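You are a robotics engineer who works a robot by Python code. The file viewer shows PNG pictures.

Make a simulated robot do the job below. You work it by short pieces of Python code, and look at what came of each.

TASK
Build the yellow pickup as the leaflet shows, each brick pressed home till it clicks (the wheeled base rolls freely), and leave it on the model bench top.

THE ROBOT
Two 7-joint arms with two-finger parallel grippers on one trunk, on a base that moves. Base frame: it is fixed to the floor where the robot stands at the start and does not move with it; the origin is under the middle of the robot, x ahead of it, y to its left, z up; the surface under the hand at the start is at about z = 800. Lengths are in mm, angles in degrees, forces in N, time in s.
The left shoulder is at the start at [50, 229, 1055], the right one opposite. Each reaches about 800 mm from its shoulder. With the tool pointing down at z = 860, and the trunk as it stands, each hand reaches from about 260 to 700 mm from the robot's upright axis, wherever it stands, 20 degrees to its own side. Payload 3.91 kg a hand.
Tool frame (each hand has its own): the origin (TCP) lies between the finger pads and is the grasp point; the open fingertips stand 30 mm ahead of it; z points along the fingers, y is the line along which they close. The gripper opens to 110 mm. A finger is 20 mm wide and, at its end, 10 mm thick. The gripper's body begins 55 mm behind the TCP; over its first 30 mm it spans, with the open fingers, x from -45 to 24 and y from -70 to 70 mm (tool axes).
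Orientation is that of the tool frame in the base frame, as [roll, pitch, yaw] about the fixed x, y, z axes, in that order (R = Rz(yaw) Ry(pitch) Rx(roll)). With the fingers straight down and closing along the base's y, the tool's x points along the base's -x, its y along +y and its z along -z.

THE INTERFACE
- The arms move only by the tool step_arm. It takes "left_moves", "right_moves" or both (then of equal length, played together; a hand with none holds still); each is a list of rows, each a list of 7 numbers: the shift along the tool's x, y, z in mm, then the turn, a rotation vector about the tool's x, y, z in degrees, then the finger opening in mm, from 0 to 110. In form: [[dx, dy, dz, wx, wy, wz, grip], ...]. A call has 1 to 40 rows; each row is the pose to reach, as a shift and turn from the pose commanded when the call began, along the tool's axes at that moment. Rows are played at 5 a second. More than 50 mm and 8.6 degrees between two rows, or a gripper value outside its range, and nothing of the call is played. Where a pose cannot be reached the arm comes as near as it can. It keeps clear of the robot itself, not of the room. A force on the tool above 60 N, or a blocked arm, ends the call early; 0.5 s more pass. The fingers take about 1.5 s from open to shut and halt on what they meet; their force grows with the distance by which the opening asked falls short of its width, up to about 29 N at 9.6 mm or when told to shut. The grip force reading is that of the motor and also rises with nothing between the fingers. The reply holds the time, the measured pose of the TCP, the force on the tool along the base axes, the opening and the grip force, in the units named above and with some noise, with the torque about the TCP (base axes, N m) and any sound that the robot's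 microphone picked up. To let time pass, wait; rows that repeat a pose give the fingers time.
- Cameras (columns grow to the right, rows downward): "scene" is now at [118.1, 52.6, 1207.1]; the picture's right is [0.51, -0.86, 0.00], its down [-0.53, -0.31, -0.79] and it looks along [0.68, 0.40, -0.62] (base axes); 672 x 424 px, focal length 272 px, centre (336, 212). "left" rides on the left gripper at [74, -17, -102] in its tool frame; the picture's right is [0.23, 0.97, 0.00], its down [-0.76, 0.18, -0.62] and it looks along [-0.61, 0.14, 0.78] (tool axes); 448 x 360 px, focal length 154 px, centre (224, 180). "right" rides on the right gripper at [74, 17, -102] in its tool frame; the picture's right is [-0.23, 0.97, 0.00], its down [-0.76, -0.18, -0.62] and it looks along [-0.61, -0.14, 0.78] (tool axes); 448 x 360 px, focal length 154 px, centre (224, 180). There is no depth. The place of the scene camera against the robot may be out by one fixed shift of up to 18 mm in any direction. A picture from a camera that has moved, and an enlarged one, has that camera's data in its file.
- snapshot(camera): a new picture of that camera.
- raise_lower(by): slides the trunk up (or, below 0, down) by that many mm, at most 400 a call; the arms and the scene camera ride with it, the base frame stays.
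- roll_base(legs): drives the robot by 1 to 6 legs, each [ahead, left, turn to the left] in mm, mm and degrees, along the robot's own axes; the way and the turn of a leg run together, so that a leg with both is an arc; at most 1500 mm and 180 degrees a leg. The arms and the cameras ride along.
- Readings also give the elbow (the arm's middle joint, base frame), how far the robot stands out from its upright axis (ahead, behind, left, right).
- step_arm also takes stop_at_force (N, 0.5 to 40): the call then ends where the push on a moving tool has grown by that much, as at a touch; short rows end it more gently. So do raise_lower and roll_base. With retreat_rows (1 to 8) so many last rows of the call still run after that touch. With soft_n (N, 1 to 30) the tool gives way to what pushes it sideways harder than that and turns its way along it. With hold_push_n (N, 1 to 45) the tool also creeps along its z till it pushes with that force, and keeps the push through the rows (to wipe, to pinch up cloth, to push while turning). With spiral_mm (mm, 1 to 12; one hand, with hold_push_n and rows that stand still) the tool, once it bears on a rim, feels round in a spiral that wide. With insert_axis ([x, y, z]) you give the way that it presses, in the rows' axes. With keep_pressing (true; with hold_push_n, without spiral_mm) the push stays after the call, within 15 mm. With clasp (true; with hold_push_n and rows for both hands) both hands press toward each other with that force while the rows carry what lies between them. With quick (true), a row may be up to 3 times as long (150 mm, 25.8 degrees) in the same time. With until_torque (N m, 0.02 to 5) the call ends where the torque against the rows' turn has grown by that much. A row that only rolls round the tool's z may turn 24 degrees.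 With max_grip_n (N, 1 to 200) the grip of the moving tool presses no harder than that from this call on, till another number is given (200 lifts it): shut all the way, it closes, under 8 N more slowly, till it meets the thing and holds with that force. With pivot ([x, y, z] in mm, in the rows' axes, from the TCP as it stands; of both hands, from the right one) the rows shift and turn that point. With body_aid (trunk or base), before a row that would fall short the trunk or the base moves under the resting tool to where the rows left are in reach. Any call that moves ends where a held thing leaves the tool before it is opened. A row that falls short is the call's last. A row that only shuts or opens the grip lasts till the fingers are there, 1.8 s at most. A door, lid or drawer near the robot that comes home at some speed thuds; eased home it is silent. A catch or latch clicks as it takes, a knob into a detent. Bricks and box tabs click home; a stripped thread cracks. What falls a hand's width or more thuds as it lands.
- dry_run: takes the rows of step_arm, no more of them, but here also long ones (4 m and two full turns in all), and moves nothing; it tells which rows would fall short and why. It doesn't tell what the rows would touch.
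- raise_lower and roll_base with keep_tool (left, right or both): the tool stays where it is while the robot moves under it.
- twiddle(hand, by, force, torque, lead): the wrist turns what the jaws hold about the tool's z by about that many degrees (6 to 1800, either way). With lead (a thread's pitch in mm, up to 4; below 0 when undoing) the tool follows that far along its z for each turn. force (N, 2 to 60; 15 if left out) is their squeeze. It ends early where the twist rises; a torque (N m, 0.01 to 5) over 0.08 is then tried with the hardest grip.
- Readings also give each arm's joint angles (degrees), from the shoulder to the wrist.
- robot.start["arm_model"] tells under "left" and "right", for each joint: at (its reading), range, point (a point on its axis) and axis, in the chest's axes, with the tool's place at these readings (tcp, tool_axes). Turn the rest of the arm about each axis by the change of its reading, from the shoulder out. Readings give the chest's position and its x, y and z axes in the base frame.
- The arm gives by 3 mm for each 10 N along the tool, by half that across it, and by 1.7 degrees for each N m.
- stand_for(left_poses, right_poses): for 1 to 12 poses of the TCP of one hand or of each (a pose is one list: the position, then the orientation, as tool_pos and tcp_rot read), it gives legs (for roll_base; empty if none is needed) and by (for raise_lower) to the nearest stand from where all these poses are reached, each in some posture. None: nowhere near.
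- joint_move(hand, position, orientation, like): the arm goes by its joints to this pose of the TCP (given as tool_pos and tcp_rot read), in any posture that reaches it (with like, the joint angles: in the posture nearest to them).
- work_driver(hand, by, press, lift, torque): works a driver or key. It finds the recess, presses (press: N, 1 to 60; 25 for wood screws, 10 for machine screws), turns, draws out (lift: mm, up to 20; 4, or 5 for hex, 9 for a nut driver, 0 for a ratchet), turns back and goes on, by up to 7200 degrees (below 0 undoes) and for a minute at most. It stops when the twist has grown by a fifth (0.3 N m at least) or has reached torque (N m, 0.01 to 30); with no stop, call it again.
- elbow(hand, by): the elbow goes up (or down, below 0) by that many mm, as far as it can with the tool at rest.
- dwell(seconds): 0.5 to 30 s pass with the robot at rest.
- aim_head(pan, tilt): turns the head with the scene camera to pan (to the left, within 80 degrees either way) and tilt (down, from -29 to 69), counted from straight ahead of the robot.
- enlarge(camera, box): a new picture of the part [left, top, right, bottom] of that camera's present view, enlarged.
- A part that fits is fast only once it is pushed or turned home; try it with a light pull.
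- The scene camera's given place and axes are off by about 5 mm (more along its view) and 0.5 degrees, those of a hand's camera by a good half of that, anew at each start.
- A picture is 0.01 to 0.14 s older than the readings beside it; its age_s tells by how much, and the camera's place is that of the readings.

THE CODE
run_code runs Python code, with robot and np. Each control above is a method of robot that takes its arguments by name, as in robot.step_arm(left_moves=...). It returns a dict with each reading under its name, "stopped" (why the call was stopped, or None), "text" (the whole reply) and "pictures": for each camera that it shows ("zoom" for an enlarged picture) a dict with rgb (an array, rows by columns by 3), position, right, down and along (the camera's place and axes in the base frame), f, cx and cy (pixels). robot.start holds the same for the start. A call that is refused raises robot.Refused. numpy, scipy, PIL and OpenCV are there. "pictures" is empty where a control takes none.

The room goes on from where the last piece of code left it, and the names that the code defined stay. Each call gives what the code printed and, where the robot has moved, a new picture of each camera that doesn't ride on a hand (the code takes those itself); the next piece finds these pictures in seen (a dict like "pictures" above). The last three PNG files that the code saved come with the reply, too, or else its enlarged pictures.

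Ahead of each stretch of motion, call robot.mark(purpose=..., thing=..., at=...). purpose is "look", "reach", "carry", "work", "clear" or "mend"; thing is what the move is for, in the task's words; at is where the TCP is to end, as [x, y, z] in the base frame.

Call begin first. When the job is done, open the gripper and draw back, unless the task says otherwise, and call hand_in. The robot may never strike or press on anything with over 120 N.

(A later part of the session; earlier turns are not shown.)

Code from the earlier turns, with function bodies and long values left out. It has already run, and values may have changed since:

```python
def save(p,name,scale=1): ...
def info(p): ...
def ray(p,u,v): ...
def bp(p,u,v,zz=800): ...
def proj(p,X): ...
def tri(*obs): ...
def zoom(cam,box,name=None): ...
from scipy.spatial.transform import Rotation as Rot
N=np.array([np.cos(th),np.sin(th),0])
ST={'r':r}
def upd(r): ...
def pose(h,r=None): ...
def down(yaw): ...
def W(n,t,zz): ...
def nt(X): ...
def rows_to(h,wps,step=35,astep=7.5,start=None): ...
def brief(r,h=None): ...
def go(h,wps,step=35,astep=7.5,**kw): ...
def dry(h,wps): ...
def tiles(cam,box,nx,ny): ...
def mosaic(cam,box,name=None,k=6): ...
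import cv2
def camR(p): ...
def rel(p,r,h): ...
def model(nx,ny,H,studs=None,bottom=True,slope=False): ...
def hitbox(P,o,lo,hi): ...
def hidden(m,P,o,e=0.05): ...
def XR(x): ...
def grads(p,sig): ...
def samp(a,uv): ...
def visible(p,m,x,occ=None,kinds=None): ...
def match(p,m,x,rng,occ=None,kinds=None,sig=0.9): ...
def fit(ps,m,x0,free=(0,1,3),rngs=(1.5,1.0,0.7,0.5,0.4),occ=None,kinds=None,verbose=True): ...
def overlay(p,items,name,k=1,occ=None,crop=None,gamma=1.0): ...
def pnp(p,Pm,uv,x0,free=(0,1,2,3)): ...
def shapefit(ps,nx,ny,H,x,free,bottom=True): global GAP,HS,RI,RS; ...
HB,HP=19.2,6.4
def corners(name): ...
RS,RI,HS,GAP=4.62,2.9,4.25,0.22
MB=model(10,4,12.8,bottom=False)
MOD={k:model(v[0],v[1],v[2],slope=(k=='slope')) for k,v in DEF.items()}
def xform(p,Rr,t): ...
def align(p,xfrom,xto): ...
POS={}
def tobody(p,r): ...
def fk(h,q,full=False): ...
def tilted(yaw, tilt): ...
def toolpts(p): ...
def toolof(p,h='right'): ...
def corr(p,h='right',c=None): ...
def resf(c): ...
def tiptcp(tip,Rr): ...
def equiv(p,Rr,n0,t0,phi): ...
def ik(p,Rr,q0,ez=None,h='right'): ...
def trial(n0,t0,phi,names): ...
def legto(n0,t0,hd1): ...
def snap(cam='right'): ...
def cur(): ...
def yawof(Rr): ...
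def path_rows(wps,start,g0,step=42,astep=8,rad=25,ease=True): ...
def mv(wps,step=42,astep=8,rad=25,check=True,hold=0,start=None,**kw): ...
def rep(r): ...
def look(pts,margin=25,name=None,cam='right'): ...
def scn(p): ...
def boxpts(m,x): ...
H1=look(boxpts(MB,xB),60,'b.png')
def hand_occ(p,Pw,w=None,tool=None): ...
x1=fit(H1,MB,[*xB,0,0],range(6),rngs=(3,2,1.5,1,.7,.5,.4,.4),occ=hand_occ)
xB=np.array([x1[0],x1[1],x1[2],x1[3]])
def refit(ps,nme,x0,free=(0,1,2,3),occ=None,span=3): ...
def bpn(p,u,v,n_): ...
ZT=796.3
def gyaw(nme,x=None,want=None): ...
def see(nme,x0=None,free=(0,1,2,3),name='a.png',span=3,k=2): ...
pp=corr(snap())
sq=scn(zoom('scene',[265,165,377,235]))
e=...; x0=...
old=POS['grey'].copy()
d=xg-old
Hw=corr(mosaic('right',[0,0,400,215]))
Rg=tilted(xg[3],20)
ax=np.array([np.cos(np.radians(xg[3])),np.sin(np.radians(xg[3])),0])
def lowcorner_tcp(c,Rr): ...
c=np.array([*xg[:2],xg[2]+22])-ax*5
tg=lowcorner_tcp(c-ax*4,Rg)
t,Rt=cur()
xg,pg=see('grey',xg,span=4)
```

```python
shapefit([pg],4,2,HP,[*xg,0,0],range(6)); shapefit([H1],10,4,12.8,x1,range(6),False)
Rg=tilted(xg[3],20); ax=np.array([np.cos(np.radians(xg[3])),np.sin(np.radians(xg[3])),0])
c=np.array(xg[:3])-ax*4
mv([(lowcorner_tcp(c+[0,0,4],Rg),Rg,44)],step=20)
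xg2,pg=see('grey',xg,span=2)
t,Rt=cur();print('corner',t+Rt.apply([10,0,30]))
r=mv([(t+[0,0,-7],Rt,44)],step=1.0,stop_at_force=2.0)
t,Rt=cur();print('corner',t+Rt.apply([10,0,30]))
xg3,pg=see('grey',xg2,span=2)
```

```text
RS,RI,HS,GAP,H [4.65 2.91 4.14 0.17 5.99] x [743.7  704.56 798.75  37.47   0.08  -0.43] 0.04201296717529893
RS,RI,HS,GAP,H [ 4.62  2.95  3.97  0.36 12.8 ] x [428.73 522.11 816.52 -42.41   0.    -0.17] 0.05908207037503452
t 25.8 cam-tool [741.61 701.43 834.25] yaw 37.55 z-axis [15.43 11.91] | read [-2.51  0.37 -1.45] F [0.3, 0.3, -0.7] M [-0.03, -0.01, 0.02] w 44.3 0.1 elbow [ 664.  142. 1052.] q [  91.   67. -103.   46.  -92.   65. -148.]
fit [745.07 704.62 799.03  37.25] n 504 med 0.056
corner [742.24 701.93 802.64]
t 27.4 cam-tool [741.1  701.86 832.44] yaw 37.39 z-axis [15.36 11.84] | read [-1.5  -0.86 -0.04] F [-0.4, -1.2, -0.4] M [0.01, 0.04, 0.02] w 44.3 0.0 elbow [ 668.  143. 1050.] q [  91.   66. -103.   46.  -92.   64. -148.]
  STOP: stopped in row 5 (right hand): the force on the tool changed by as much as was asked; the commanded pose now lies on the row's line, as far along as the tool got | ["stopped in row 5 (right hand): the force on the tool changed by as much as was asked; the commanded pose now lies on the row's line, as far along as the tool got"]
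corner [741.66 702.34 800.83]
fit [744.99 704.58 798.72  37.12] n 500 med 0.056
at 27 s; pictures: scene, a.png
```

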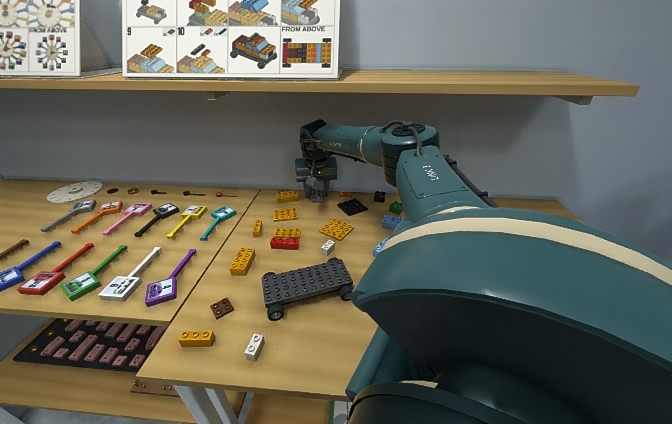

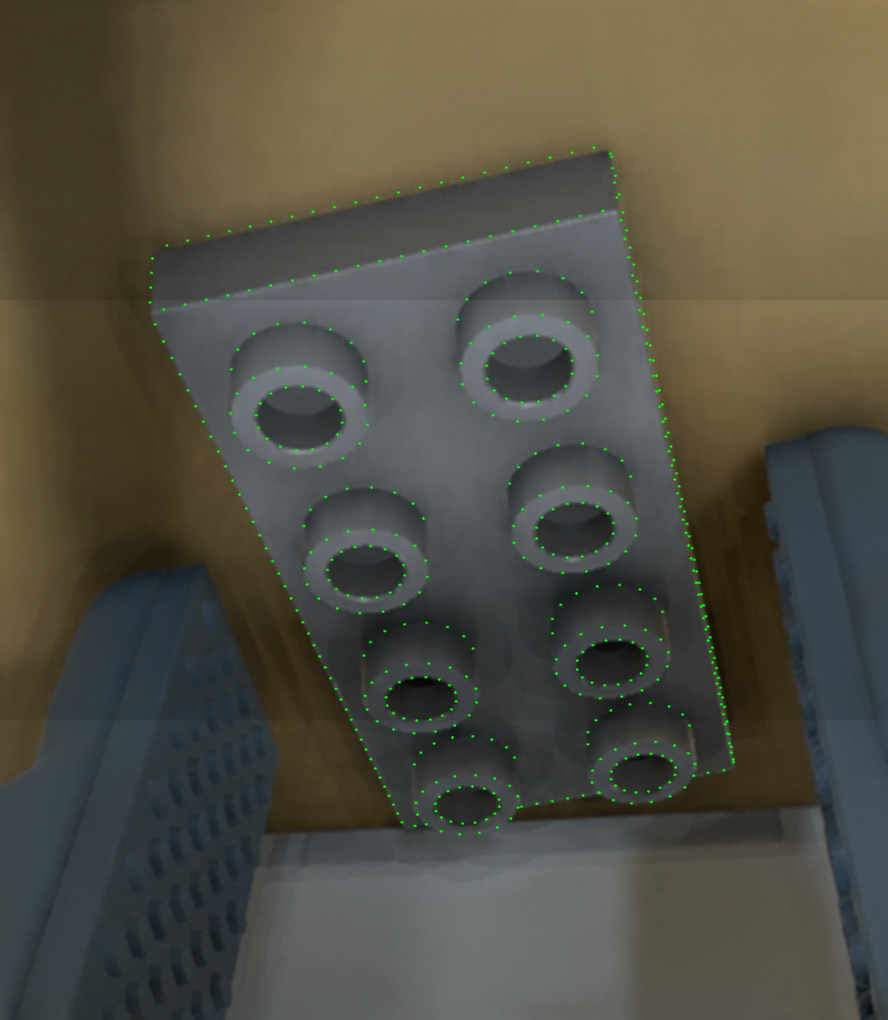

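```python
def grip(w,**kw):
    r=upd(robot.step_arm(right_moves=[[0,0,0,0,0,0,float(w)]],**kw));ST['rightg']=w;rep(r);return r
def to_tool(x,tool):
    t,Rt=tool;p,Rr=XR(x);return Rt.inv().apply(p-t),Rt.inv()*Rr
def from_tool(h,tool):
    t,Rt=tool;Rr=Rt*h[1];p=t+Rt.apply(h[0]);yw=np.degrees(np.arctan2(*Rr.apply([1,0,0])[1::-1]))
    rv=np.degrees((Rot.from_euler('z',-yw,degrees=True)*Rr).as_rotvec());
    for _ in range(2):
        yw+=rv[2];rv=np.degrees((Rot.from_euler('z',-yw,degrees=True)*Rr).as_rotvec())
    return np.array([*p,yw,rv[0],rv[1]])
def tool_for(h,x):
    p,Rr=XR(x);Rt=Rr*h[1].inv();return p-Rt.apply(h[0]),Rt
def vpose(xv,X,Y,Z,dyaw=0):
    p,Rr=XR(xv[:4]);return np.array([*(p+Rr.apply([X,Y,12.8+Z])),xv[3]+dyaw])
grip(0)
xg4,pg=see('grey',xg3,span=2,name='b.png')
HELD=to_tool(xg4,pg['tool']);print(HELD[0],np.degrees(HELD[1].as_rotvec()))
tg,Rp=tool_for(HELD,vpose(xB,64,0,4.25+11,90));print(tg,yawof(Rp))
robot.mark(purpose='carry',thing='grey 2x4 plate',at=(tg-[0,0,13]).tolist())
t,Rt=cur()
mv([(t+[0,0,14]-N*3,Rt,0),(t-N*70+[0,0,41],Rt,0),(tg+N*60+[0,0,2],Rp,0),(tg,Rp,0)],rad=15)
```

```text
t 28.0 cam-tool [740.71 701.52 832.44] yaw 37.36 z-axis [15.36 11.83] | read [-1.41 -0.82 -0.14] F [-0.7, -0.1, 0.4] M [0.01, 0.0, -0.03] w 30.9 28.6 elbow [ 664.  140. 1054.] q [  91.   67. -103.   46.  -92.   64. -148.]
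fit [745.39 704.7  798.79  37.58] n 429 med 0.056
[ 6.07 -0.36 33.58] [  -0.28 -160.22   -0.06]
[471.98 474.93 877.84] 47.41802443452584
t 30.6 cam-tool [473.69 476.23 877.51] yaw 47.17 z-axis [13.1  14.52] | read [-1.29  0.07 -0.91] F [-0.5, 0.1, 0.1] M [0.0, -0.02, 0.0] w 30.8 28.9 elbow [ 579.  -79. 1030.] q [ 101.  112.  -98.  144. -109.   88. -107.]
at 31 s; pictures: scene, b.png
```

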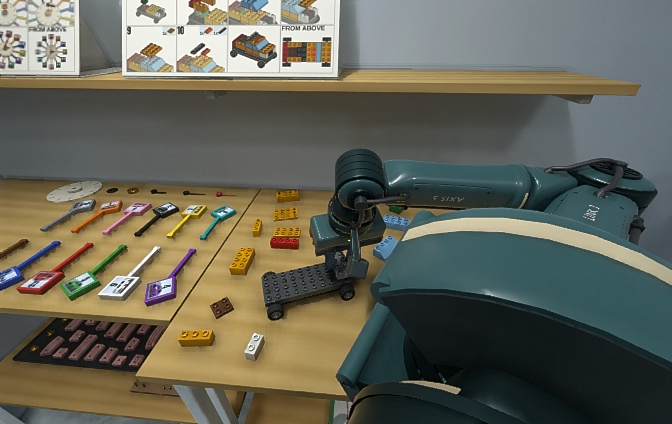

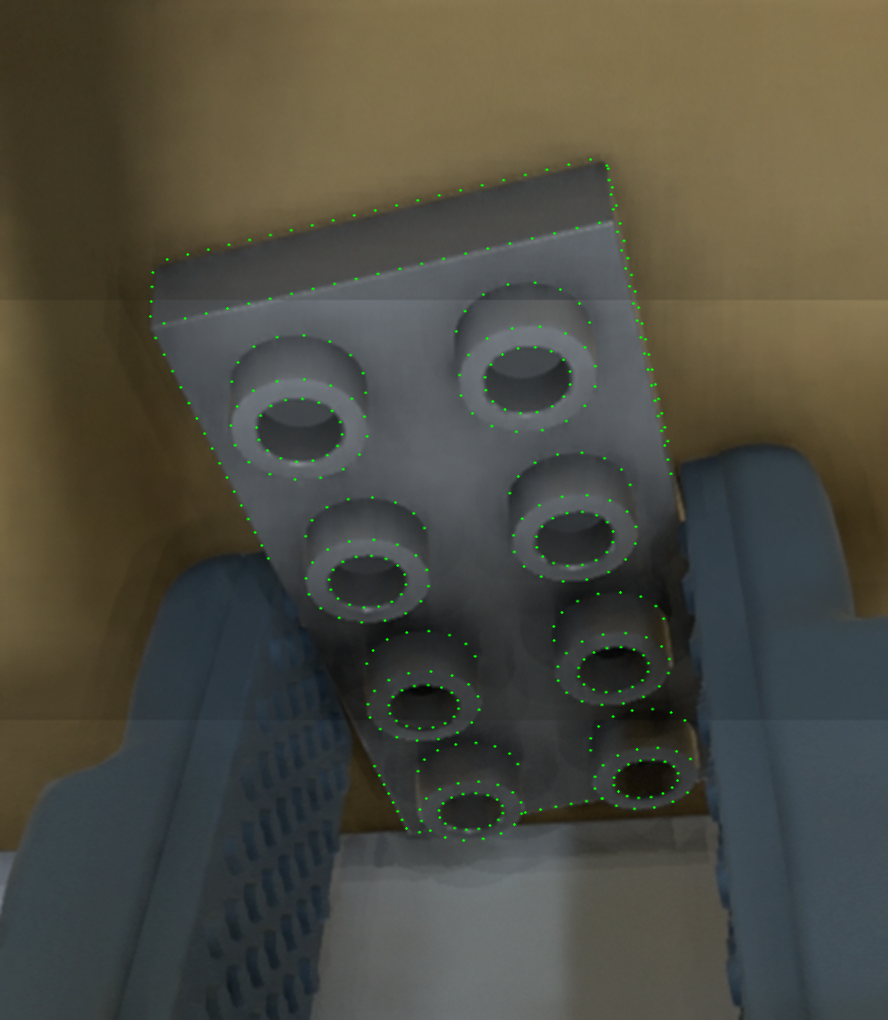

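```python
_hidden1=hidden
def hidden(m,P,o,e=0.05):
    if 'parts' not in m: return _hidden1(m,P,o,e)
    h=np.zeros(len(P),bool)
    for mm,xl in m['parts']:
        t,Rr=XR(xl);k=~h
        if k.any(): h[k]=_hidden1(mm,Rr.inv().apply(P[k]-t),Rr.inv().apply(o-t),e)
    return h
def compose(parts):
    P=[];Tn=[];K=[]
    for mm,xl in parts:
        t,Rr=XR(xl);P.append(Rr.apply(mm['P'])+t);Tn.append(Rr.apply(mm['T']));K.append(mm['K'])
    P=np.vstack(P);Tn=np.vstack(Tn);K=np.concatenate(K);ins=np.zeros(len(P),bool)
    for mm,xl in parts:
        t,Rr=XR(xl);q=Rr.inv().apply(P-t);ins|=(np.abs(q[:,0])<mm['a']-.3)&(np.abs(q[:,1])<mm['b']-.3)&(q[:,2]>-.3)&(q[:,2]<(mm['H'] if not mm['slope'] else 4.6)-.3)
    return dict(P=P[~ins],T=Tn[~ins],K=K[~ins],parts=parts,a=80,b=32,H=max(xl[2]+mm['H'] for mm,xl in parts))
PARTS=[(MB,np.zeros(4))];VEH=compose(PARTS)
def occ_with(items,pad=0.6):
    def f(p,Pw):
        h=hand_occ(p,Pw) if ('tool' in p or 'handtool' in p) else np.zeros(len(Pw),bool)
        for m,x in items:
            t,Rr=XR(x);h|=hidden(m,Rr.inv().apply(Pw-t),Rr.inv().apply(np.array(p['position'])-t),-pad)
        return h
    return f
def survey(nme,name='a.png',span=3,k=1.5,xp=None,vfree=(0,1,2,3),pfree=range(6)):
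    """held piece and vehicle in one hand picture"""
    global xB,HELD
    tool=cur();xp=from_tool(HELD,tool) if xp is None else xp
    p=look(np.vstack([boxpts(MOD[nme],xp),boxpts(VEH,xB)]),40);p['w']=ST['r']['right_grip_width']
    xp=fit(p,MOD[nme],xp,pfree,rngs=(1.5,1,.7,.5,.4,.4),occ=hand_occ)
    oc=occ_with([(MOD[nme],xp)])
    xv=fit(p,VEH,[*xB[:4],0,0],(0,1,3),rngs=(span,span*.7,1.5,1),occ=oc,verbose=False)
    xv=fit(p,VEH,xv,(0,1,2,3),rngs=(1.5,1,.7,.5,.4),occ=oc,verbose=False)
    xv=fit(p,VEH,xv,range(6),rngs=(.7,.5,.4),occ=oc)
    a=overlay(p,[(MOD[nme],xp)],None,1,occ=hand_occ,gamma=.8)
    q=dict(p);q['rgb']=a;overlay(q,[(VEH,xv)],name,k,occ=oc)
    return p,xp,xv
def relv(xp,xv):
    t,Rv=XR(xv);h=to_tool(xp,(t+Rv.apply([0,0,12.8]),Rv));return from_tool(h,(np.zeros(3),Rot.identity()))
p,xp,xv=survey('grey');print('piece in vehicle frame',relv(xp,xv));print(to_tool(xp,p['tool'])[0])
```

```text
fit [477.76 480.39 843.74  47.45   0.19  -0.24] n 420 med 0.052
fit [429.5  523.9  814.2  -42.35   0.23  -0.06] n 862 med 0.066
piece in vehicle frame [65.01  0.46 16.67 89.8   0.25 -0.01]
[ 6.06 -0.31 33.72]
at 31 s; pictures: none, as the robot has not moved
```

View /workdir/runs/start0/a.png

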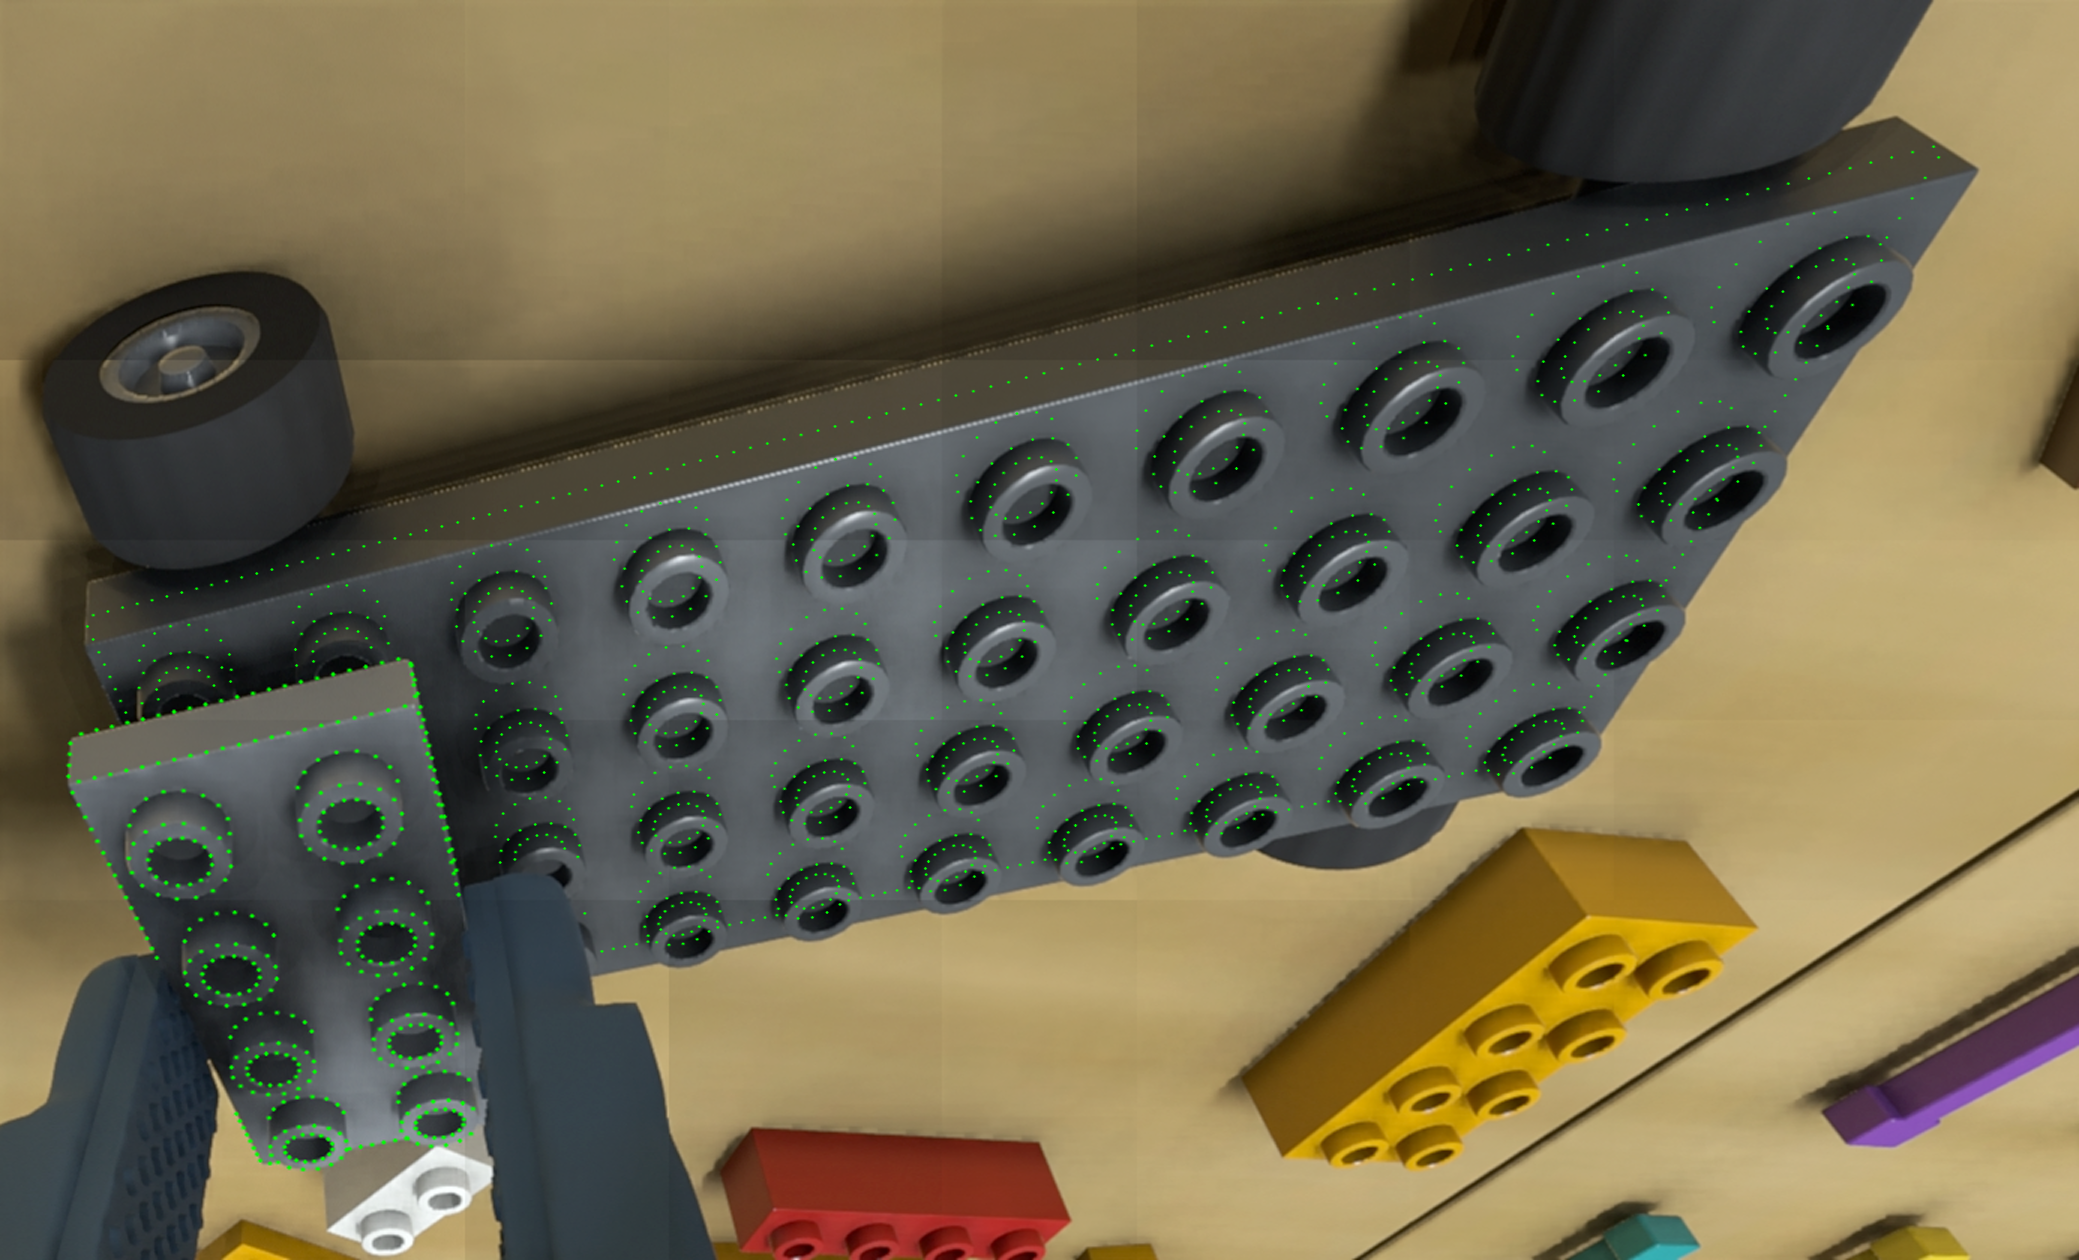

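```python
def coarse(p,m,x,span=(5,5,4),yaws=(0,),occ=None,stepmm=0.7,nmax=700,kinds=None):
    x=np.array(x,float);a=grads(p,1.0)
    v=np.nonzero(visible(p,m,x,occ,kinds))[0]
    if len(v)>nmax: v=v[np.linspace(0,len(v)-1,nmax).astype(int)]
    t,Rr=XR(x);sc=p['f']/np.mean((Rr.apply(m['P'][v])+t-np.array(p['position']))@np.array(p['along']))
    a=cv2.GaussianBlur(a,(0,0),max(.6,.3*sc*stepmm/.7))
    gx=cv2.Sobel(a,cv2.CV_32F,1,0)/8*sc;gy=cv2.Sobel(a,cv2.CV_32F,0,1)/8*sc
    ax=[np.arange(-s,s+1e-6,stepmm) if s>0 else np.zeros(1) for s in span];ax=[q-q.mean() for q in ax]
    D=np.stack(np.meshgrid(*ax,indexing='ij'),-1).reshape(-1,3);best=(-1,None)
    for dy in yaws:
        xx=x.copy();xx[3]+=dy;t,Rr=XR(xx);Pw=Rr.apply(m['P'][v])+t
        tn=proj(p,Pw+.1*Rr.apply(m['T'][v]))-proj(p,Pw);tn/=np.linalg.norm(tn,axis=1)[:,None]+1e-9
        for i in range(0,len(D),3000):
            uv=proj(p,Pw[None]+D[i:i+3000,None,:]);X=samp(gx,uv);Y=samp(gy,uv)
            gn=np.linalg.norm(-X*tn[None,:,1:2]+Y*tn[None,:,0:1],axis=2);gt=np.linalg.norm(X*tn[None,:,0:1]+Y*tn[None,:,1:2],axis=2)
            s=(np.tanh(gn/25)-np.tanh(gt/25)).mean(1);k=s.argmax()
            if s[k]>best[0]: y=xx.copy();y[:3]+=D[i+k];best=(s[k],y)
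    return best[1]
FINE=(.8,.6,.5,.4,.4)
def survey(nme,name='a.png',span=5,k=1.0,xp=None,pfree=range(6),vfree=range(6),pspan=1.4):
    tool=cur();xp=from_tool(HELD,tool) if xp is None else xp
    p=look(np.vstack([boxpts(MOD[nme],xp),boxpts(VEH,xB)]),50);p['w']=ST['r']['right_grip_width']
    if pspan>0: xp=coarse(p,MOD[nme],xp,(pspan,)*3,occ=hand_occ,stepmm=.35 if pspan<2 else .6)
    xp=fit(p,MOD[nme],xp,pfree,rngs=FINE,occ=hand_occ)
    oc=occ_with([(MOD[nme],xp)])
    xv=coarse(p,VEH,[*xB[:4],0,0],(span,span,4),(-.5,0,.5),occ=oc)
    xv=fit(p,VEH,xv,vfree,rngs=FINE,occ=oc)
    a=overlay(p,[(MOD[nme],xp)],None,1,occ=hand_occ,gamma=.8)
    q={k_:v for k_,v in p.items()};q['rgb']=a;overlay(q,[(VEH,xv)],name,k,occ=oc)
    print('piece in vehicle frame',relv(xp,xv),' in tool',to_tool(xp,p['tool'])[0])
    return p,xp,xv
def see(nme,x0=None,free=(0,1,2,3),name='a.png',span=4,k=1.5,yaws=(-1,0,1)):
    x0=POS[nme] if x0 is None else x0
    p=look(boxpts(MOD[nme],x0),80);p['w']=ST['r']['right_grip_width']
    x=coarse(p,MOD[nme],x0,(span,span,min(span,3.5)),yaws,occ=hand_occ)
    x=fit(p,MOD[nme],x,free,rngs=FINE,occ=hand_occ)
    overlay(p,[(MOD[nme],x)],name,k,occ=hand_occ,gamma=.8);return x,p
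import time;t0=time.time()
p,xp,xv=survey('grey',name='s1.png');print(time.time()-t0)
```

```text
fit [477.77 480.4  843.73  47.47   0.2   -0.26] n 422 med 0.055
fit [429.6  524.22 817.92 -42.22   0.13   0.12] n 1382 med 0.055
piece in vehicle frame [65.07 -0.02 13.15 89.69  0.08 -0.13]  in tool [ 6.04 -0.32 33.74]
13.589611768722534
at 31 s; pictures: s1.png
```

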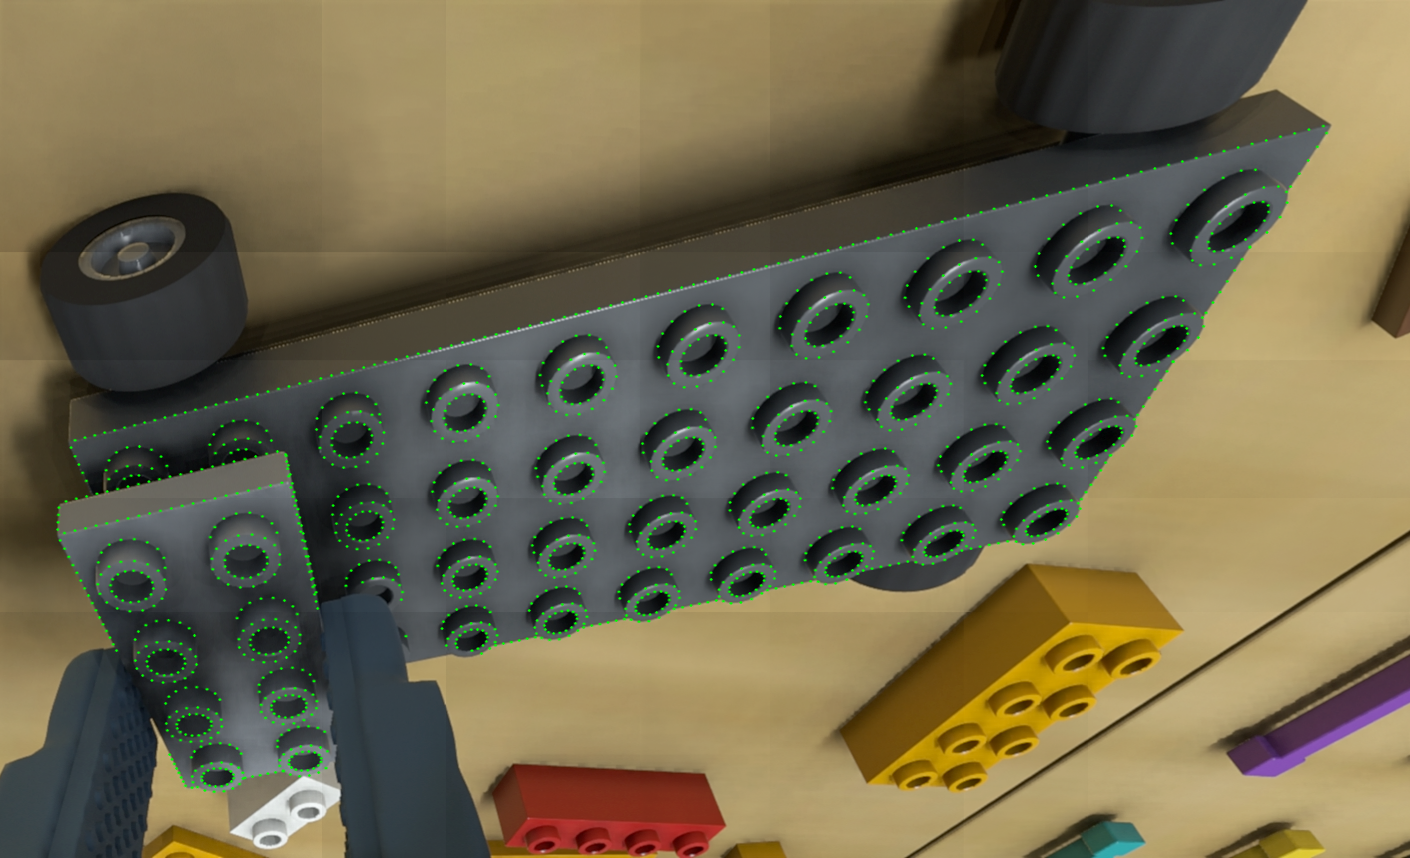

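```python
def aim(p,xp,xv,X,Y,Z,yaw,tiltfix=False):
    """tool pose that puts the piece at X,Y,Z,yaw of the vehicle"""
    rl=relv(xp,xv);tv,Rv=XR(xv)
    tgt=np.array([X,Y,Z,yaw,*((0,0) if tiltfix else rl[4:])]);tl,Rl=XR(tgt)
    pw=tv+Rv.apply(tl+[0,0,12.8]);Rw=Rv*Rl
    h=to_tool(xp,p['tool']);Rt=Rw*h[1].inv();return pw-Rt.apply(h[0]),Rt
xB=xv[:4].copy();HELD=to_tool(xp,p['tool'])
tg,Rp=aim(p,xp,xv,64,0,5.6,90)
mv([(tg,Rp,0)],step=8,hold=1)
p,xp,xv=survey('grey',name='s2.png',span=2)
```

```text
t 31.4 cam-tool [473.55 478.17 868.9 ] yaw 47.81 z-axis [12.86 14.67] | read [-1.55 -0.97  0.2 ] F [0.3, -0.7, -1.4] M [0.01, 0.0, -0.01] w 30.8 28.4 elbow [ 579.  -81. 1034.] q [ 100.  112.  -99.  144. -111.   87. -107.]
fit [477.53 482.38 835.13  48.13   0.22  -0.18] n 421 med 0.055
fit [429.85 525.42 816.83 -42.1    0.17   0.17] n 1327 med 0.047
piece in vehicle frame [64.18  0.08  5.68 90.22  0.05 -0.01]  in tool [ 6.05 -0.32 33.72]
at 31 s; pictures: scene, s2.png
```

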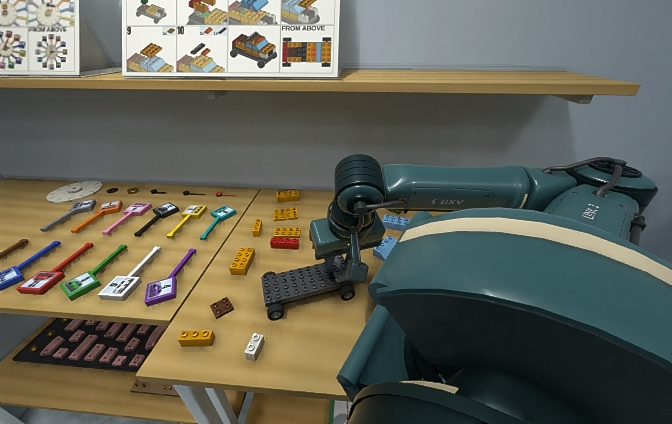

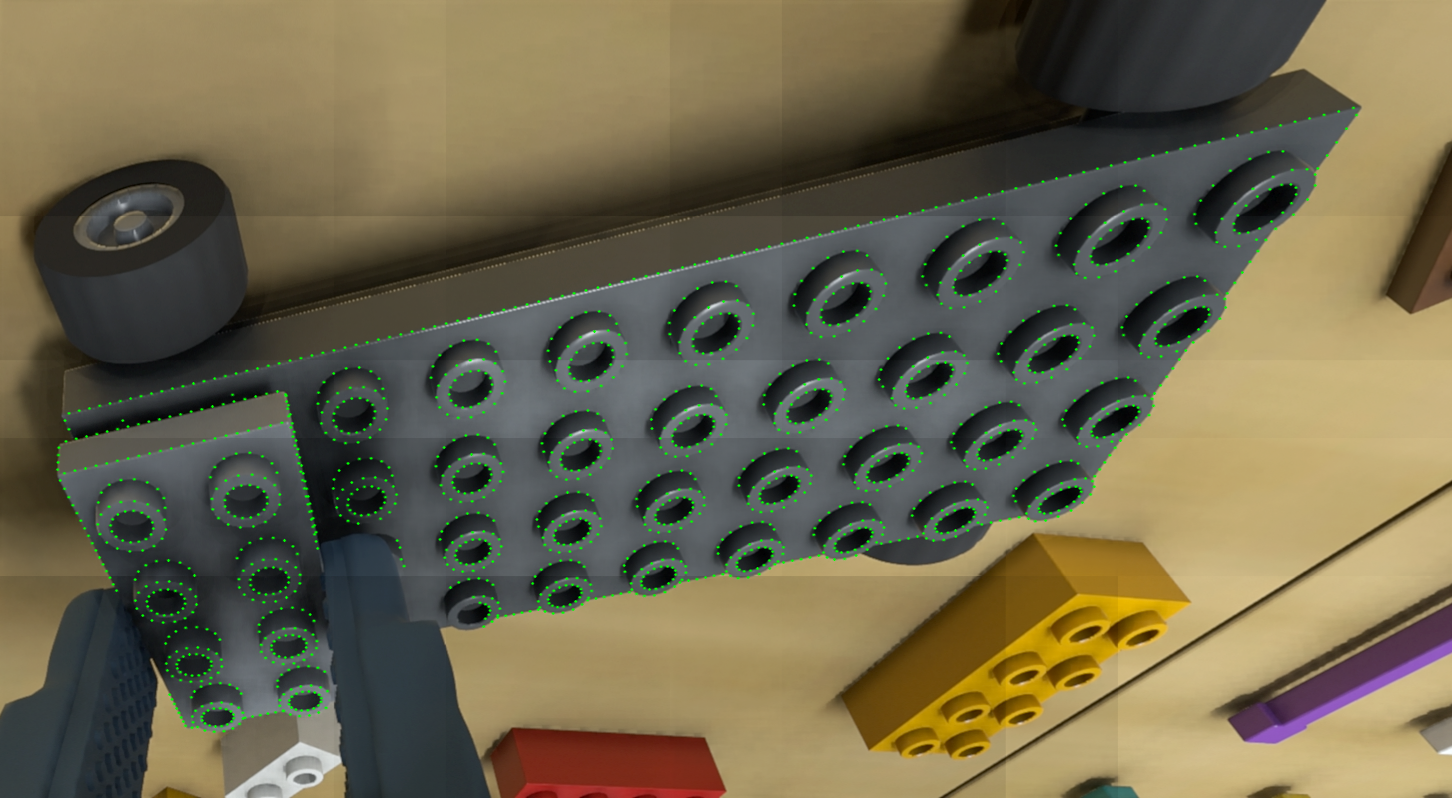

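```python
xB=xv[:4].copy()
tg,Rp=aim(p,xp,xv,64.05,0,0,90.1)
robot.mark(purpose='work',thing='grey 2x4 plate',at=tg.tolist())
mv([(tg,Rp,0)],step=1.0,stop_at_force=4)
p,xp,xv=survey('grey',name='s1.png',span=2)
```

```text
t 33.0 cam-tool [473.84 478.6  868.06] yaw 47.68 z-axis [13.02 14.86] | read [-2.24 -0.3  -0.46] F [-0.1, 0.0, 0.3] M [0.0, 0.01, -0.05] w 30.8 28.6 elbow [ 579.  -81. 1034.] q [ 100.  112. -100.  144. -112.   86. -107.]
  STOP: stopped in row 6 (right hand): the force on the tool changed by as much as was asked; the commanded pose now lies on the row's line, as far along as the tool got | ["stopped in row 6 (right hand): the force on the tool changed by as much as was asked; the commanded pose now lies on the row's line, as far along as the tool got"]
fit [477.9  482.93 834.33  48.01   0.27  -0.43] n 417 med 0.054
fit [430.3  525.8  818.19 -41.94   0.11   0.15] n 1323 med 0.042
piece in vehicle frame [64.02 -0.04  3.51 89.95  0.12 -0.32]  in tool [ 6.06 -0.32 33.71]
at 33 s; pictures: scene, s1.png
```

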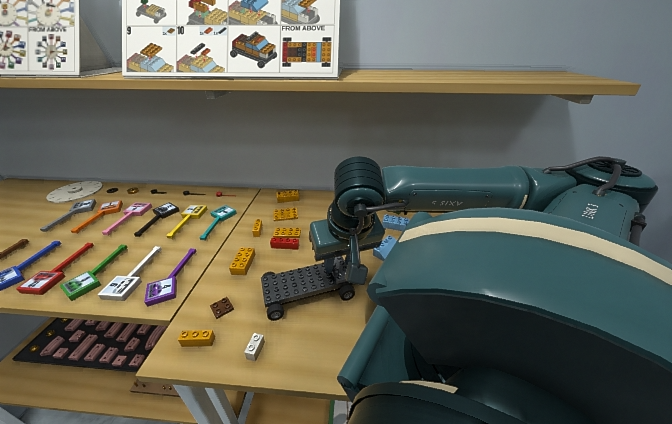

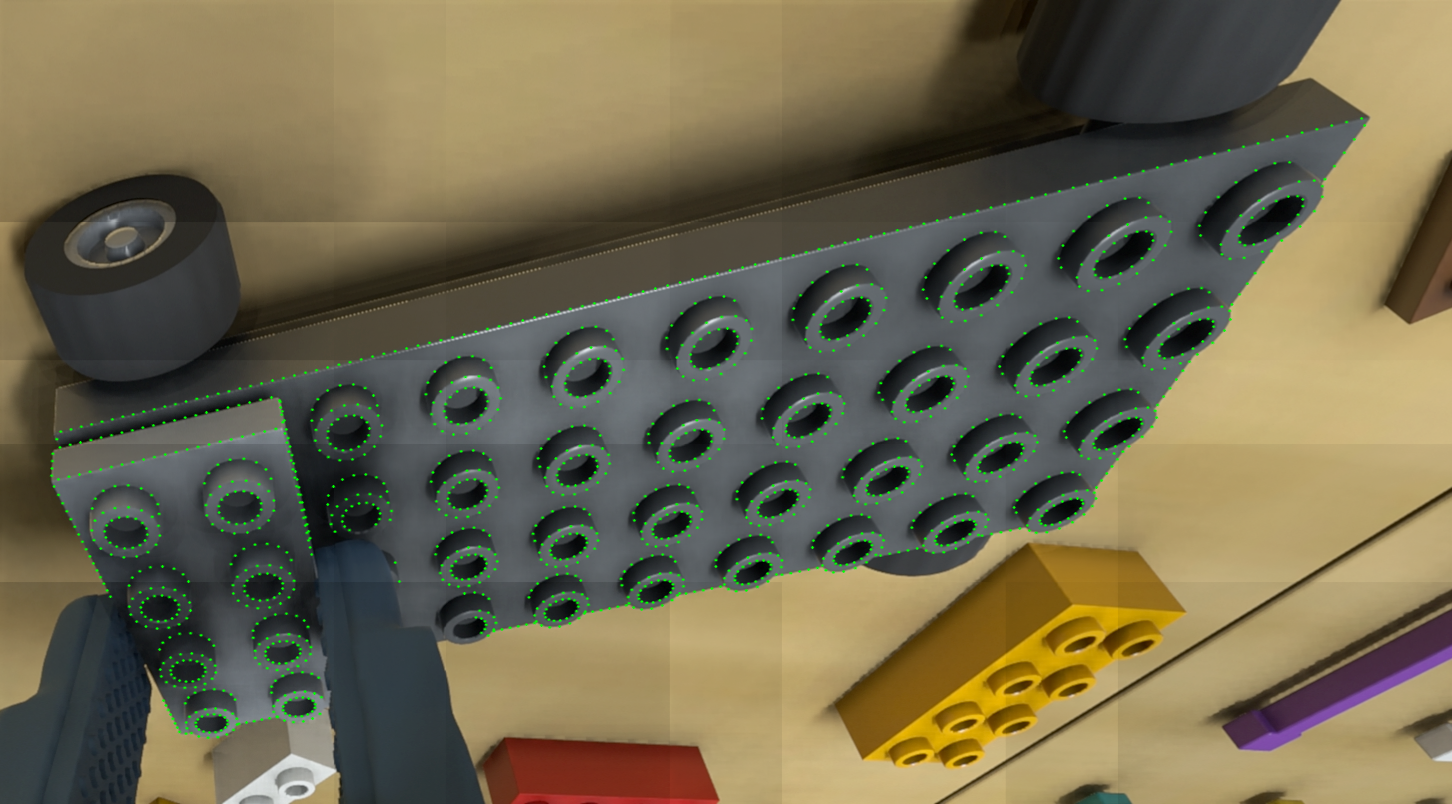

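```python
xB=xv[:4].copy()
t,Rt=cur()
robot.mark(purpose='work',thing='grey 2x4 plate',at=vpose(xB,64,0,HP+HS+30)[:3].tolist())
r=upd(robot.step_arm(right_moves=[[0,0,0,0,0,0,39.]]));ST['rightg']=39;rep(r)
p,xp,xv=survey('grey',name='s1.png',span=2,xp=xp+[0,0,-1,0,0,0],pspan=2.4)
```

```text
t 33.5 cam-tool [473.84 478.6  868.06] yaw 47.67 z-axis [13.02 14.86] | read [-2.24 -0.3  -0.56] F [-0.1, 0.0, -0.4] M [0.0, -0.02, -0.02] w 38.7 0.1 elbow [ 579.  -81. 1034.] q [ 100.  112. -100.  144. -112.   86. -107.]
fit [475.26 485.34 834.34  48.01   0.35  -0.43] n 442 med 0.052
fit [427.66 528.2  818.21 -41.95   0.11   0.15] n 1302 med 0.042
piece in vehicle frame [64.01 -0.03  3.5  89.96  0.2  -0.32]  in tool [ 6.06  3.26 33.73]
at 34 s; pictures: scene, s1.png
```

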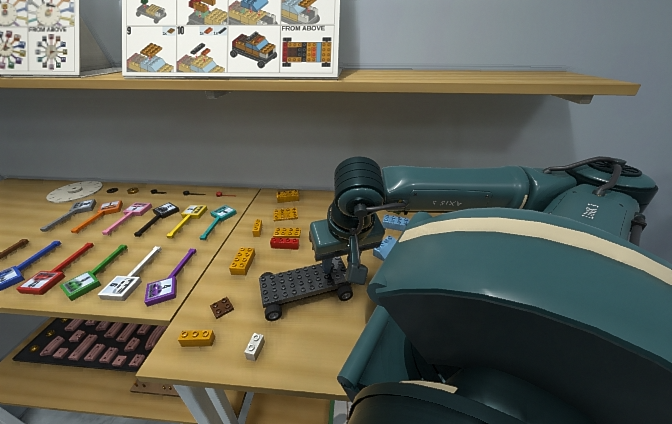

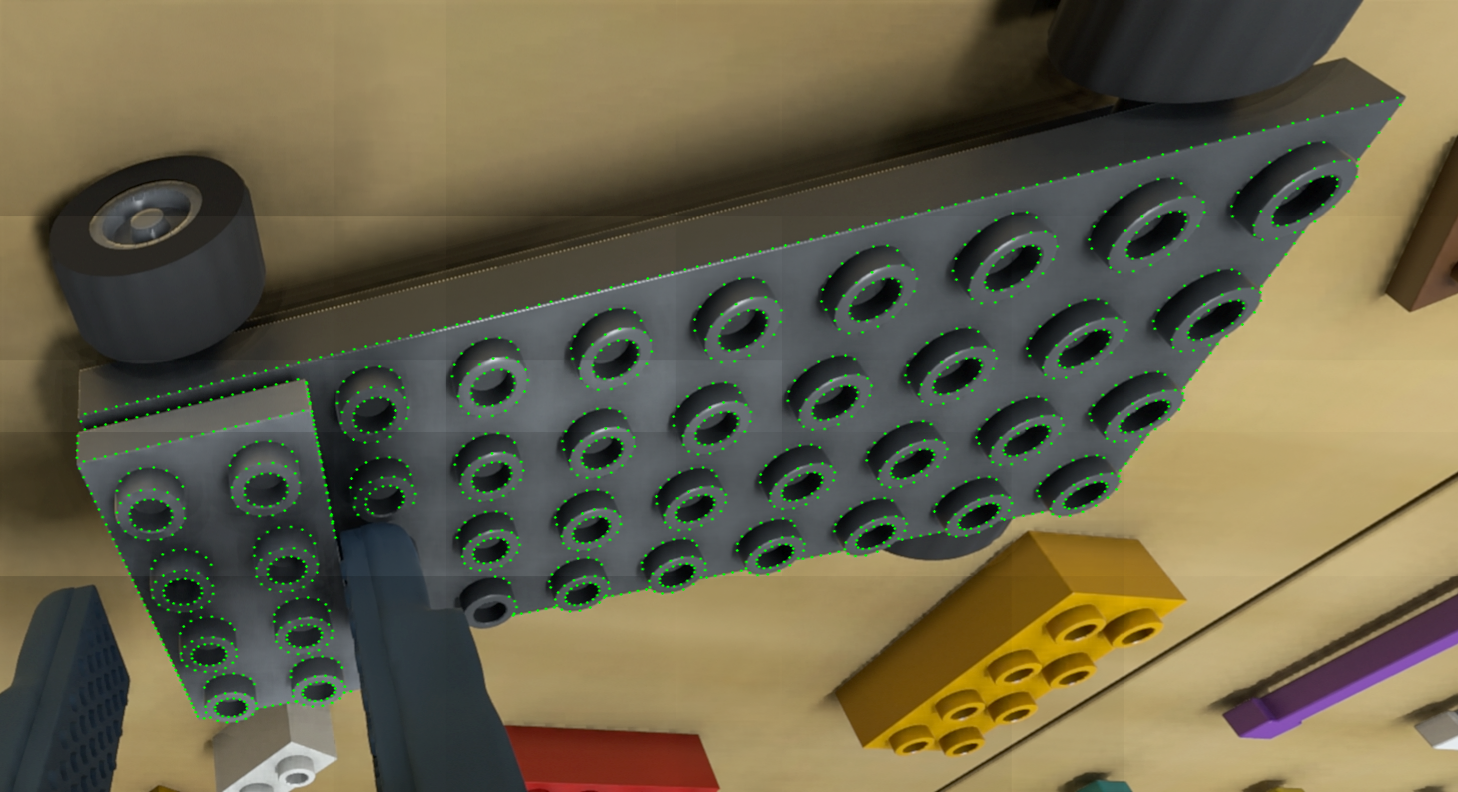

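```python
xB=xv[:4].copy();t,Rt=cur()
ex=Rot.from_euler('z',xB[3],degrees=True).apply([1,0,0])
tg=vpose(xB,64,0,3.5+HP+HS+5+30)[:3];Rp=down(xB[3]+90)
mv([(t+[0,0,3]-ex*1,Rt,39),(t+[0,0,14]-ex*1,Rt,38),(tg,Rp,5)],step=8,astep=5,rad=3,hold=1)
xp0=vpose(xB,64,0,3.5,90)
p,xp,xv=survey('grey',name='s1.png',span=4,xp=np.r_[xp0,0,0],pspan=4)
sq=look(boxpts(VEH,xB),60,'s2.png','scene')
```

```text
t 35.7 cam-tool [474.28 483.32 879.98] yaw 48.27 z-axis [-0.2  0. ] | read [-1.88  1.18  1.12] F [-0.1, 0.9, 0.3] M [0.01, -0.03, 0.0] w 4.4 0.1 elbow [ 609.  -44. 1038.] q [ 100.  104.  -95.  129.  -89.   95. -114.]
fit [474.36 483.23 833.45  48.11   0.12  -0.88] n 246 med 0.050
fit [426.67 526.03 817.13 -41.93  -0.02   0.26] n 1427 med 0.054
piece in vehicle frame [64.01  0.01  3.81 90.04 -0.14 -0.91]  in tool [-0.09 -0.24 46.54]
at 36 s; pictures: scene, s1.png, s2.png
```

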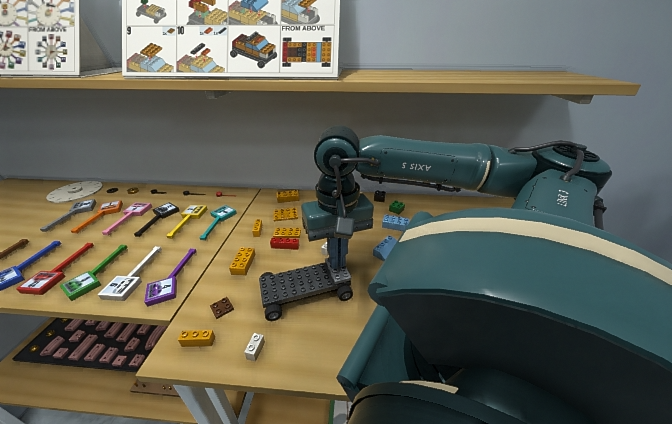

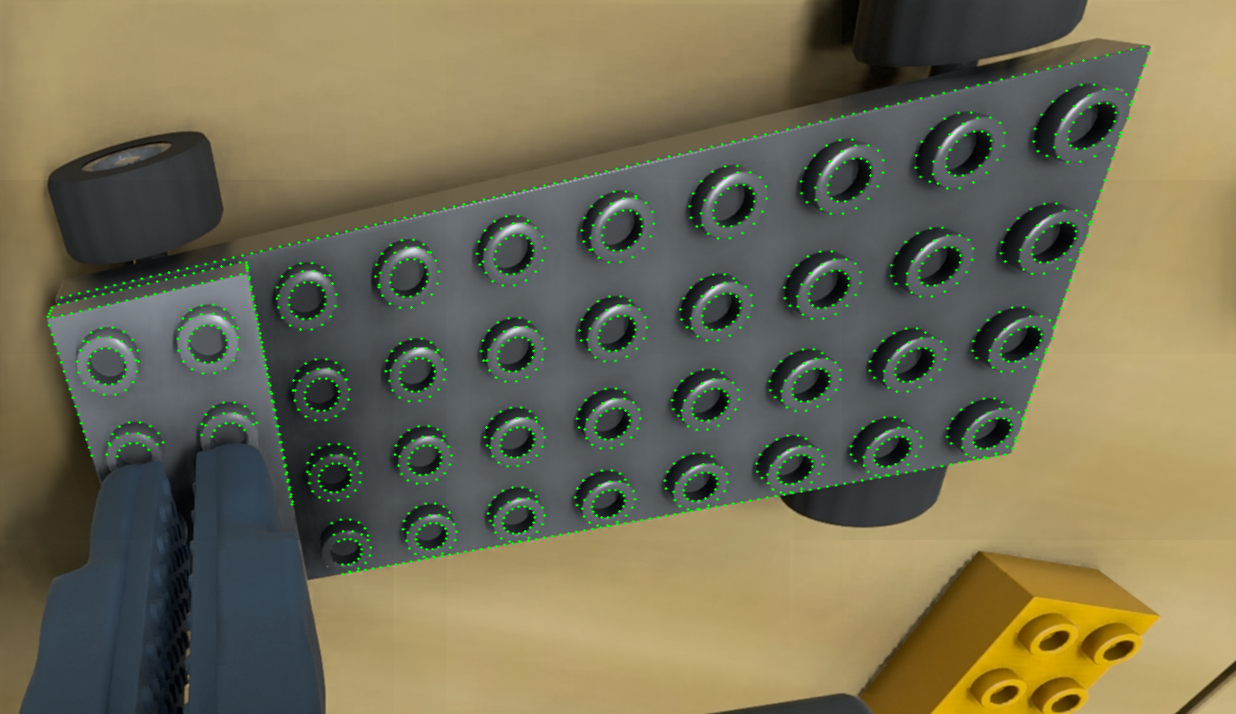

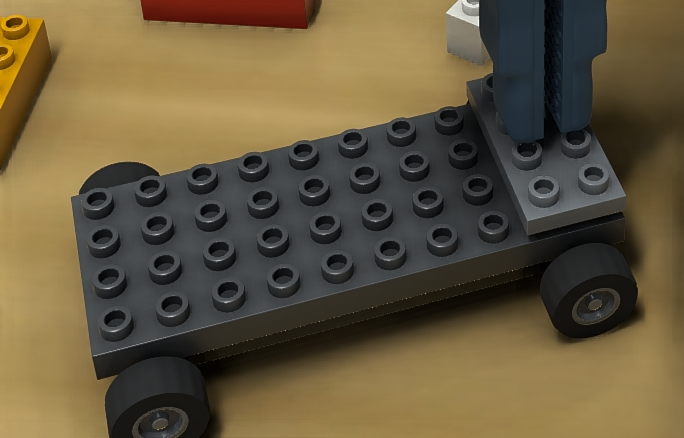

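```python
xB=xv[:4].copy();t,Rt=cur()
r=mv([(t+[0,0,-14],Rt,5)],step=2.0,stop_at_force=30)
p,xp,xv=survey('grey',name='s1.png',span=3,xp=xp+[0,0,-2,0,0,0],pspan=3)
```

```text
t 37.6 cam-tool [474.18 483.92 873.41] yaw 48.20 z-axis [-0.18  0.38] | read [-2.48  0.78 -0.41] F [-2.1, -2.3, 18.3] M [-0.16, 0.05, -0.03] w 4.4 0.1 elbow [ 609.  -44. 1038.] q [  99.  104.  -96.  129.  -90.   93. -114.]
  STOP: None | ['heard: click']
fit [474.1  483.88 830.29  48.     0.06  -0.5 ] n 230 med 0.056
fit [426.39 526.81 817.79 -41.98   0.09   0.48] n 1414 med 0.041
piece in vehicle frame [64.08  0.02  0.25 89.98 -0.42 -0.4 ]  in tool [ 0.21 -0.26 43.11]
at 38 s; pictures: scene, s1.png
```

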